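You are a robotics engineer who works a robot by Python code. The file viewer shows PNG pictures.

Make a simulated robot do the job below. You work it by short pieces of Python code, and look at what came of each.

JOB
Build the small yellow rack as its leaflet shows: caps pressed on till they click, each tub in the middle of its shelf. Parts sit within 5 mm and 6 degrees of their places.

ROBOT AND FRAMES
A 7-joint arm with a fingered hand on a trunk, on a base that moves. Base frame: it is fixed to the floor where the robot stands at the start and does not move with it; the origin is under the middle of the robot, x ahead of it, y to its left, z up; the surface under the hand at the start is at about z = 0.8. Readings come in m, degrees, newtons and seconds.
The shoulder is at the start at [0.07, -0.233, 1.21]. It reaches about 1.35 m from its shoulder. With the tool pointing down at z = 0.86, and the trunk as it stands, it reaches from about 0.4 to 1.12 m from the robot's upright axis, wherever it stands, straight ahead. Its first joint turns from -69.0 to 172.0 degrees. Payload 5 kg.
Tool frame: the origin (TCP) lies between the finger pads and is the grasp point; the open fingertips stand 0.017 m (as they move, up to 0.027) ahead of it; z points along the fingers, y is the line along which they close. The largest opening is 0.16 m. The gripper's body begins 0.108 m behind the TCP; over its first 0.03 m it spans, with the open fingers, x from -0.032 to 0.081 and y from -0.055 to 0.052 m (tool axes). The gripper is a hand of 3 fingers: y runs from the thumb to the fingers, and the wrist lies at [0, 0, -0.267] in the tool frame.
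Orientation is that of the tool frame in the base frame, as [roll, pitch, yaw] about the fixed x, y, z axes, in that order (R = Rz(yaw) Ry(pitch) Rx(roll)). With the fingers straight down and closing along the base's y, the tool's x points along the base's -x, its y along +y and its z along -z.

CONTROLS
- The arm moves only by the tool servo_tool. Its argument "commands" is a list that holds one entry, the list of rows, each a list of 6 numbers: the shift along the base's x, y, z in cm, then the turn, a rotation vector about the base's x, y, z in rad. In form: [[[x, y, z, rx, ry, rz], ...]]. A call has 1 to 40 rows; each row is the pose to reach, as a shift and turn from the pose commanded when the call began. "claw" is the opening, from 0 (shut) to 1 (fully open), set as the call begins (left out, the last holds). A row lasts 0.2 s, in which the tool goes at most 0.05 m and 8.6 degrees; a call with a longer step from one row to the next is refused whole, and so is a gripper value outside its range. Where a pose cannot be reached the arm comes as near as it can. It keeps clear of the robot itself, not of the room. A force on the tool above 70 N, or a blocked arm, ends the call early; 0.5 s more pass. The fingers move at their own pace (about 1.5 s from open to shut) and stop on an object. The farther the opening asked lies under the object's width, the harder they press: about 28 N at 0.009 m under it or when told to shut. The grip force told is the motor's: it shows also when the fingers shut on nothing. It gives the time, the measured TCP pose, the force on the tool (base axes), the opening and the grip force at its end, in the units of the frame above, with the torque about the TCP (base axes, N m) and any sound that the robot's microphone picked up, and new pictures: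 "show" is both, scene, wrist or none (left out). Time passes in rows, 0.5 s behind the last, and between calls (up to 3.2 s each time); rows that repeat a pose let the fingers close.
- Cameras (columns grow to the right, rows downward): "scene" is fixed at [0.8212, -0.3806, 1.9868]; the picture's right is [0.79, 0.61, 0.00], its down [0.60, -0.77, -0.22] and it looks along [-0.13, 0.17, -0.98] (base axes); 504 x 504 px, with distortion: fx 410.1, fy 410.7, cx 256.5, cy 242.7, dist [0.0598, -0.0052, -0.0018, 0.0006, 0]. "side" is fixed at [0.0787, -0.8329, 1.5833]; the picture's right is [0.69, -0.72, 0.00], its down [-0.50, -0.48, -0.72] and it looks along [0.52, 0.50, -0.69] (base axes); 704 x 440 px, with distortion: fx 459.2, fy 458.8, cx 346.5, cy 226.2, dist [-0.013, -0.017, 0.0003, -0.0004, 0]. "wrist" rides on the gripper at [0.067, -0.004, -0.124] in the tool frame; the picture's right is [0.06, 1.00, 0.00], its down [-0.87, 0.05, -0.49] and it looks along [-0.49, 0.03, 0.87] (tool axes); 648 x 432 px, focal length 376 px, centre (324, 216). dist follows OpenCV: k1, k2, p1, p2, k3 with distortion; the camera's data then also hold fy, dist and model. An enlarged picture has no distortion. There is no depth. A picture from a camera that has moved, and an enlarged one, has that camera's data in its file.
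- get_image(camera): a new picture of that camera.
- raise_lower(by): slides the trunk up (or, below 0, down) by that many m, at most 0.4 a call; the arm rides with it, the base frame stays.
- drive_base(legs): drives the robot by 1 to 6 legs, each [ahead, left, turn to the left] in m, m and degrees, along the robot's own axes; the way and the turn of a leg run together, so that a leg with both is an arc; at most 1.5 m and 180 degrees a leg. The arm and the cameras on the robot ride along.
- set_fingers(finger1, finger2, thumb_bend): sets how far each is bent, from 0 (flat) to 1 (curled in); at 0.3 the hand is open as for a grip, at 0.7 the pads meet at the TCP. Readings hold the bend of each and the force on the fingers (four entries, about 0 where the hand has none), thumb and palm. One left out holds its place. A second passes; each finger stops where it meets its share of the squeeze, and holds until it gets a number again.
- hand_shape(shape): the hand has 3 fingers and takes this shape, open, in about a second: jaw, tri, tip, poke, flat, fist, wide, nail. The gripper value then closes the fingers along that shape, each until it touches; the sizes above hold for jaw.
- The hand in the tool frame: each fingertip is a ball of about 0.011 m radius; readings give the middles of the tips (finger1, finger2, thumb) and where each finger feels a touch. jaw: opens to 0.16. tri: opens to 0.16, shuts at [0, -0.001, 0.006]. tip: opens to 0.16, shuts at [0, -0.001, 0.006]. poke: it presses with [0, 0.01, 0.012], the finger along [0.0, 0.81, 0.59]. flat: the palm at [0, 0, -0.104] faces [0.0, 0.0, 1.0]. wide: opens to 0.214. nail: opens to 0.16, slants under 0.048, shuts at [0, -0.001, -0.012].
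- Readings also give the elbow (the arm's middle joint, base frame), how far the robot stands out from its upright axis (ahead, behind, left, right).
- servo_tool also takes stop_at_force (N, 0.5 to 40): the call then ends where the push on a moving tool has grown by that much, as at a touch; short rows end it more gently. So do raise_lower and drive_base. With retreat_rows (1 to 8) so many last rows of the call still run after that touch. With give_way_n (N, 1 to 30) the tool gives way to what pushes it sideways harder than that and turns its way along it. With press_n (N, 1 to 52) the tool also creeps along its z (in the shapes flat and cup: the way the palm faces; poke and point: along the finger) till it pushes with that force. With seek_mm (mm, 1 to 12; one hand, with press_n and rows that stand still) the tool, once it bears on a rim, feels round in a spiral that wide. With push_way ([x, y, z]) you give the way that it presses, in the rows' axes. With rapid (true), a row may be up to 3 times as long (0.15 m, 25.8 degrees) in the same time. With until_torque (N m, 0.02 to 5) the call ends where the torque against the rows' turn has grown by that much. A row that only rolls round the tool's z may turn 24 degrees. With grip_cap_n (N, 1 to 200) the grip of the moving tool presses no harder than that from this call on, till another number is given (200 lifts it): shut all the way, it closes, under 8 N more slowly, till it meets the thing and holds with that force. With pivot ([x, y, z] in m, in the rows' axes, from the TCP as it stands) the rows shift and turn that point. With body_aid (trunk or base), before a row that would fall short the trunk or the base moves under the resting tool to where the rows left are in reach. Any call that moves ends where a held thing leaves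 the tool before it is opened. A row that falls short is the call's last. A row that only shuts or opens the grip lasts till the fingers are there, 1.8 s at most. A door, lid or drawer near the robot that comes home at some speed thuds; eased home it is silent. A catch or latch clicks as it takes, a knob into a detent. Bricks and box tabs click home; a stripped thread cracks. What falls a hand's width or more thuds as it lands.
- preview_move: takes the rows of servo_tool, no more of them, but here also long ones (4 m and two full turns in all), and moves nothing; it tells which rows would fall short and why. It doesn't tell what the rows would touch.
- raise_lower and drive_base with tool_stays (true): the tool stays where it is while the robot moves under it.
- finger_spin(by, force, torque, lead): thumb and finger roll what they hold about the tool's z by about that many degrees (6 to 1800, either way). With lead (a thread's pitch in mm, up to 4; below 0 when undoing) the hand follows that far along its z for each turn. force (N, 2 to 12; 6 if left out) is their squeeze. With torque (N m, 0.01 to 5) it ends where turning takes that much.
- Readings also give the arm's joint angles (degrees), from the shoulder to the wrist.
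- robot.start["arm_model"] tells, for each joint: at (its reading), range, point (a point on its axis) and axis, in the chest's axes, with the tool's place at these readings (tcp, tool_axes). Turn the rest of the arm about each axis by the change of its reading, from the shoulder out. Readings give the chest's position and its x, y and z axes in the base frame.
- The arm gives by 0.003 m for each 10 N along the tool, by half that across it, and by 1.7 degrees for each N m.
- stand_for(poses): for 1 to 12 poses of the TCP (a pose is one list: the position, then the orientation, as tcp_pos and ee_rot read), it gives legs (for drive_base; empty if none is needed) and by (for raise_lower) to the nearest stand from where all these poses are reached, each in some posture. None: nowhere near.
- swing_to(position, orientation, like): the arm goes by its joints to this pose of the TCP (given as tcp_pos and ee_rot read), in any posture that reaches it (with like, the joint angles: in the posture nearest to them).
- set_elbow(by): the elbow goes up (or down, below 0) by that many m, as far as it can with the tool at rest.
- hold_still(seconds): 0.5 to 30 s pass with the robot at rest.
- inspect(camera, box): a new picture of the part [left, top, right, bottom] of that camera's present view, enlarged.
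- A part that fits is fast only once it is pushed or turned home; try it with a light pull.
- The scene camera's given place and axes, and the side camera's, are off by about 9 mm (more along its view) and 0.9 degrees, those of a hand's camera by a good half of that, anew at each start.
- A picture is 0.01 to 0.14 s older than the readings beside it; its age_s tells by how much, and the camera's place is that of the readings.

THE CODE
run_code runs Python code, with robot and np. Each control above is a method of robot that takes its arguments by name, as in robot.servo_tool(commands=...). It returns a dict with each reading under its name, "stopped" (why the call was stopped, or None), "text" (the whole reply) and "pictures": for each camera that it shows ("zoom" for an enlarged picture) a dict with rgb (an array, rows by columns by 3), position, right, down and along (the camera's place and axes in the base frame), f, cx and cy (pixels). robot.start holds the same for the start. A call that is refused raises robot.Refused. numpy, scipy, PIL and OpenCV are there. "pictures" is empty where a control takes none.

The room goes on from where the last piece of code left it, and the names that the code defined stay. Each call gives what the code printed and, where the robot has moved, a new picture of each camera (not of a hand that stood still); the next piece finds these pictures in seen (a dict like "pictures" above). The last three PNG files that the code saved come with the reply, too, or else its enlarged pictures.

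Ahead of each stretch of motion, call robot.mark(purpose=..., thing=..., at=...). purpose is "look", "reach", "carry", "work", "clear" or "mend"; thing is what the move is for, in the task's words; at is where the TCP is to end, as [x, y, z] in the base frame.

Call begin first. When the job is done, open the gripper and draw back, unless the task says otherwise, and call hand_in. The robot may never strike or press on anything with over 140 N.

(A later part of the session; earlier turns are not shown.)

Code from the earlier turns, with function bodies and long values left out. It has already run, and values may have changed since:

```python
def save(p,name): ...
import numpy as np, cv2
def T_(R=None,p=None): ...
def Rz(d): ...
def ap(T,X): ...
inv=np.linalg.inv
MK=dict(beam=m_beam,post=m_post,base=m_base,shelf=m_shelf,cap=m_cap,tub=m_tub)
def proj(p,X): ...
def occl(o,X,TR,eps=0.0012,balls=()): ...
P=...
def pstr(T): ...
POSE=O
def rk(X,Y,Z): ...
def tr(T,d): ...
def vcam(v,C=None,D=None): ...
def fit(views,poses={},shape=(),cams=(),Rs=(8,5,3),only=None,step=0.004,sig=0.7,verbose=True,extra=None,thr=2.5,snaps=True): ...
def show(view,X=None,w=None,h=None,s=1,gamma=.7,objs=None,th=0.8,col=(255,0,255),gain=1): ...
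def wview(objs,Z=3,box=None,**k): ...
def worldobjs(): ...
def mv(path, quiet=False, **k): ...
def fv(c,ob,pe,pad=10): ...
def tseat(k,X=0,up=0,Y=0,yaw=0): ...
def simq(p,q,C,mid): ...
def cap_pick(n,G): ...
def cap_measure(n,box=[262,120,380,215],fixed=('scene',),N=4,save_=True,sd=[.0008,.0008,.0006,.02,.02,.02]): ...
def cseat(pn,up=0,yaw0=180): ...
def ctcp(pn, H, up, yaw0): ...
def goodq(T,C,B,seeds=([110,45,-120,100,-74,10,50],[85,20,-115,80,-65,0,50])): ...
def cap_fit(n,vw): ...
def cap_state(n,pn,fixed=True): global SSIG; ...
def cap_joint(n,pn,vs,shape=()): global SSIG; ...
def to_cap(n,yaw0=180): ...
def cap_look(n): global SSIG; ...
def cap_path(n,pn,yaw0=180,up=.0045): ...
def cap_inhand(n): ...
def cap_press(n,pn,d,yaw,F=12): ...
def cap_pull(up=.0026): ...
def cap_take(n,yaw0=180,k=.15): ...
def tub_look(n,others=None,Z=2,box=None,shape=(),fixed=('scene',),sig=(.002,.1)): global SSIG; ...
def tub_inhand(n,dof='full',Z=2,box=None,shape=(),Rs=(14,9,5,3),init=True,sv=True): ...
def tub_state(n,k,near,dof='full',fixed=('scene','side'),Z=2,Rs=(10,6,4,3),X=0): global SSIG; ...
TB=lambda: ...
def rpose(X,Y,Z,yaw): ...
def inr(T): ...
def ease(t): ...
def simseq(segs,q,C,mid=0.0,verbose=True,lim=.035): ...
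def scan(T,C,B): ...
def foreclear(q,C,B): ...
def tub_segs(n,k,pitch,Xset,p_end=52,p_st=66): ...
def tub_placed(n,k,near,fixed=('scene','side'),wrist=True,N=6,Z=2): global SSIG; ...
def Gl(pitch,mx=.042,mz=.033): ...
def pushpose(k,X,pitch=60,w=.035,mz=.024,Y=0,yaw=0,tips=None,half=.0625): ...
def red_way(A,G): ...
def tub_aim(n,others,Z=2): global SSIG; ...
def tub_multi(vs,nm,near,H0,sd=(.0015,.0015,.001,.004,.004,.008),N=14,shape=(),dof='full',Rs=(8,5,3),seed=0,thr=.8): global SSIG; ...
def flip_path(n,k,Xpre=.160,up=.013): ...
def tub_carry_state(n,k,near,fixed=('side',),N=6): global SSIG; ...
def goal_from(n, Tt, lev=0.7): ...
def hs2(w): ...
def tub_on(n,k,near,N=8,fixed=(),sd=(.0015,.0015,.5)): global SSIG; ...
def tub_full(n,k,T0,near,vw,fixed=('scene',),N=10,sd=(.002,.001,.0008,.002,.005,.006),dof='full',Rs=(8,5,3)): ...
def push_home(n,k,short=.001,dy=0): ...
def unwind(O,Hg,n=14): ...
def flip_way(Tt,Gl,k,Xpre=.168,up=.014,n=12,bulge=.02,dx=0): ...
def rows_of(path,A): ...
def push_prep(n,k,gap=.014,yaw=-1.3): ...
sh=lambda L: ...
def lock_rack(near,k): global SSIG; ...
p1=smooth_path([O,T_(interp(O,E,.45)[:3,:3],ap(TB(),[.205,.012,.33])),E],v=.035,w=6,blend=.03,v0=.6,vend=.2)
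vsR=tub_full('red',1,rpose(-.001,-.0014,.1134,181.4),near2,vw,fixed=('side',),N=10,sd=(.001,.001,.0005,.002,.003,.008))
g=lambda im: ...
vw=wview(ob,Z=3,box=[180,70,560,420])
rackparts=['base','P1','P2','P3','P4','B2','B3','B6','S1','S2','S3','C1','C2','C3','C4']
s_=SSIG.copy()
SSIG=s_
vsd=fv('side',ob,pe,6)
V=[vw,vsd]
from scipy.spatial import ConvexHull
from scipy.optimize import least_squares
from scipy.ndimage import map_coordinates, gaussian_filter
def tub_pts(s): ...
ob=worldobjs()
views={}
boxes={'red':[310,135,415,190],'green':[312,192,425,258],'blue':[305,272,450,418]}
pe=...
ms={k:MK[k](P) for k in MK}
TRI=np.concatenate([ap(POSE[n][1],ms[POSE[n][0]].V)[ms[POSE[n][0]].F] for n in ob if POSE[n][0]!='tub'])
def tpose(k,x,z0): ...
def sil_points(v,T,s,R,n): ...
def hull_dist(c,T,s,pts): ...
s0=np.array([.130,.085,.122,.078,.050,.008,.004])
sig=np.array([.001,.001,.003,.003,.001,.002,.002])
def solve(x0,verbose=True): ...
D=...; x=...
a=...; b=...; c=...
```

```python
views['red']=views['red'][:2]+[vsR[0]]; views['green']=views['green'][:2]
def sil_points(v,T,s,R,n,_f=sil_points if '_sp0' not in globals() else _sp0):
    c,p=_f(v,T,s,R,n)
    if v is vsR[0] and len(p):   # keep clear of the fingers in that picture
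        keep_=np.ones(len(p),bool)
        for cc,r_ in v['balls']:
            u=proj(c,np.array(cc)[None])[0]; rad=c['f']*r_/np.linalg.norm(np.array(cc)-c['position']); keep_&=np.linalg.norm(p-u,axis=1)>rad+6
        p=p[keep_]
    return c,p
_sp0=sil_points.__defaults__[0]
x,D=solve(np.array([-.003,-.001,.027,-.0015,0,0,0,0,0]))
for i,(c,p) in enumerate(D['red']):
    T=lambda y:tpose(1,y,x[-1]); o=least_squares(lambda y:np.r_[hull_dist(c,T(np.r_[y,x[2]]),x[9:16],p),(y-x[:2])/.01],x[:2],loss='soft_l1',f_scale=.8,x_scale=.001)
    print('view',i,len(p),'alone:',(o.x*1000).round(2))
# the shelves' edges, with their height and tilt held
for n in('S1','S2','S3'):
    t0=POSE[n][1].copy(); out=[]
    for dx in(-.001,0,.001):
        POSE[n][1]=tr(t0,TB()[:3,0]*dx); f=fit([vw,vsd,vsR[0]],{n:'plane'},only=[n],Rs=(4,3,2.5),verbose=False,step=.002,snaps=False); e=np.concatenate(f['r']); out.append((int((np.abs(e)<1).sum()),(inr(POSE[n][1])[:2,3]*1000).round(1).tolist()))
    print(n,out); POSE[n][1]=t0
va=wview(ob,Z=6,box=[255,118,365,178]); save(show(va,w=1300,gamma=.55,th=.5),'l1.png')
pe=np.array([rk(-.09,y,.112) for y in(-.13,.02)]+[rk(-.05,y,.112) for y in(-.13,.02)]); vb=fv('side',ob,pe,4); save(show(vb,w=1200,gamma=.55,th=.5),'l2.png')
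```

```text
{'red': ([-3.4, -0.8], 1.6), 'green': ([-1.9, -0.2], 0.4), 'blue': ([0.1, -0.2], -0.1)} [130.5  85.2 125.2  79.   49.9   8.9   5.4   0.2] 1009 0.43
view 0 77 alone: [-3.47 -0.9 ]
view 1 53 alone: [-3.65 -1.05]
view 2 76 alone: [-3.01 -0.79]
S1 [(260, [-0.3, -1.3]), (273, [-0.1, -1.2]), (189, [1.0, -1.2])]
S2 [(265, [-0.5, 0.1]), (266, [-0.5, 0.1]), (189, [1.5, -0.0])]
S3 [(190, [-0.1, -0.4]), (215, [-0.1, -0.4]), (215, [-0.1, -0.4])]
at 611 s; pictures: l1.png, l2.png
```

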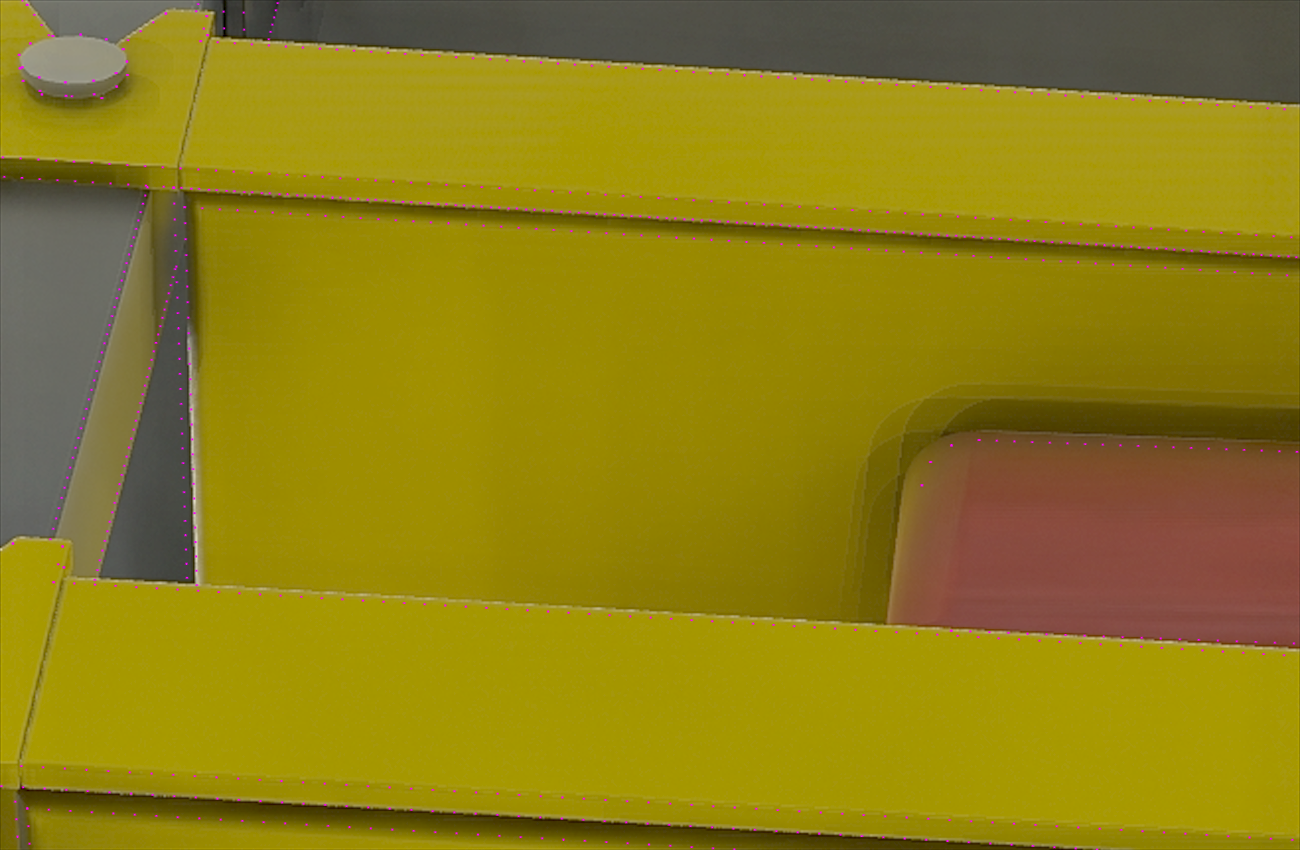

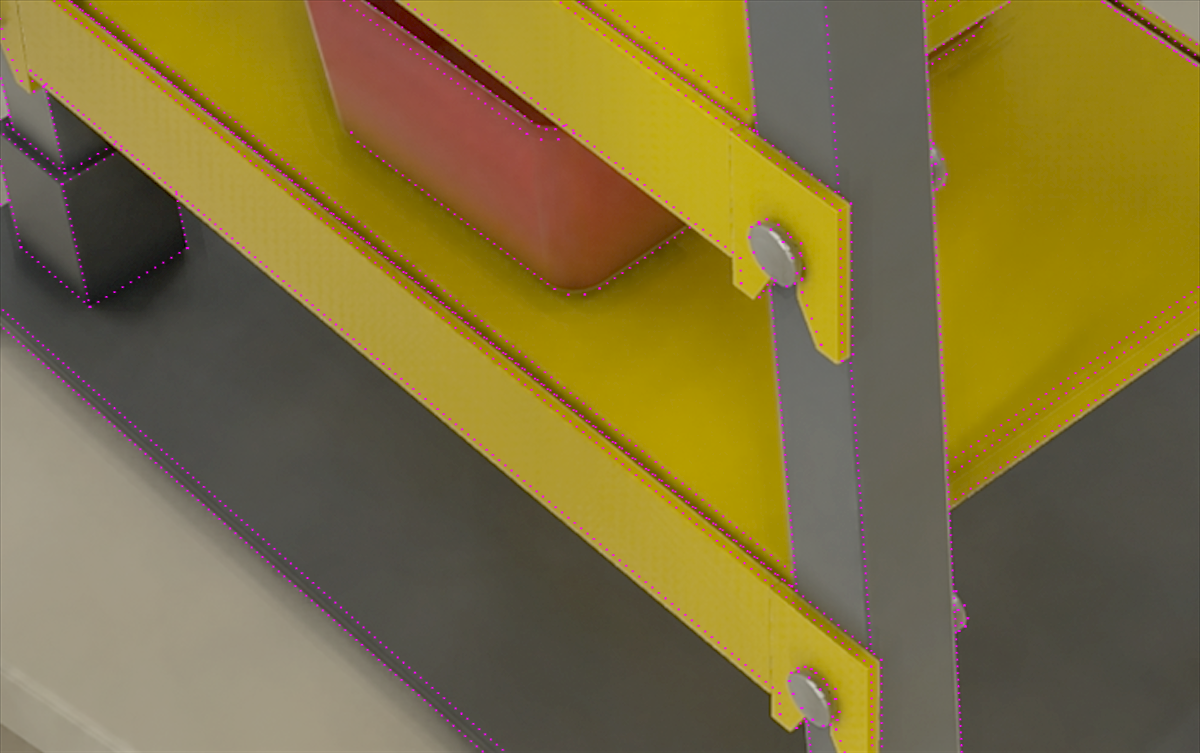

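Request:
hand_in()

```text
Handed in.
```

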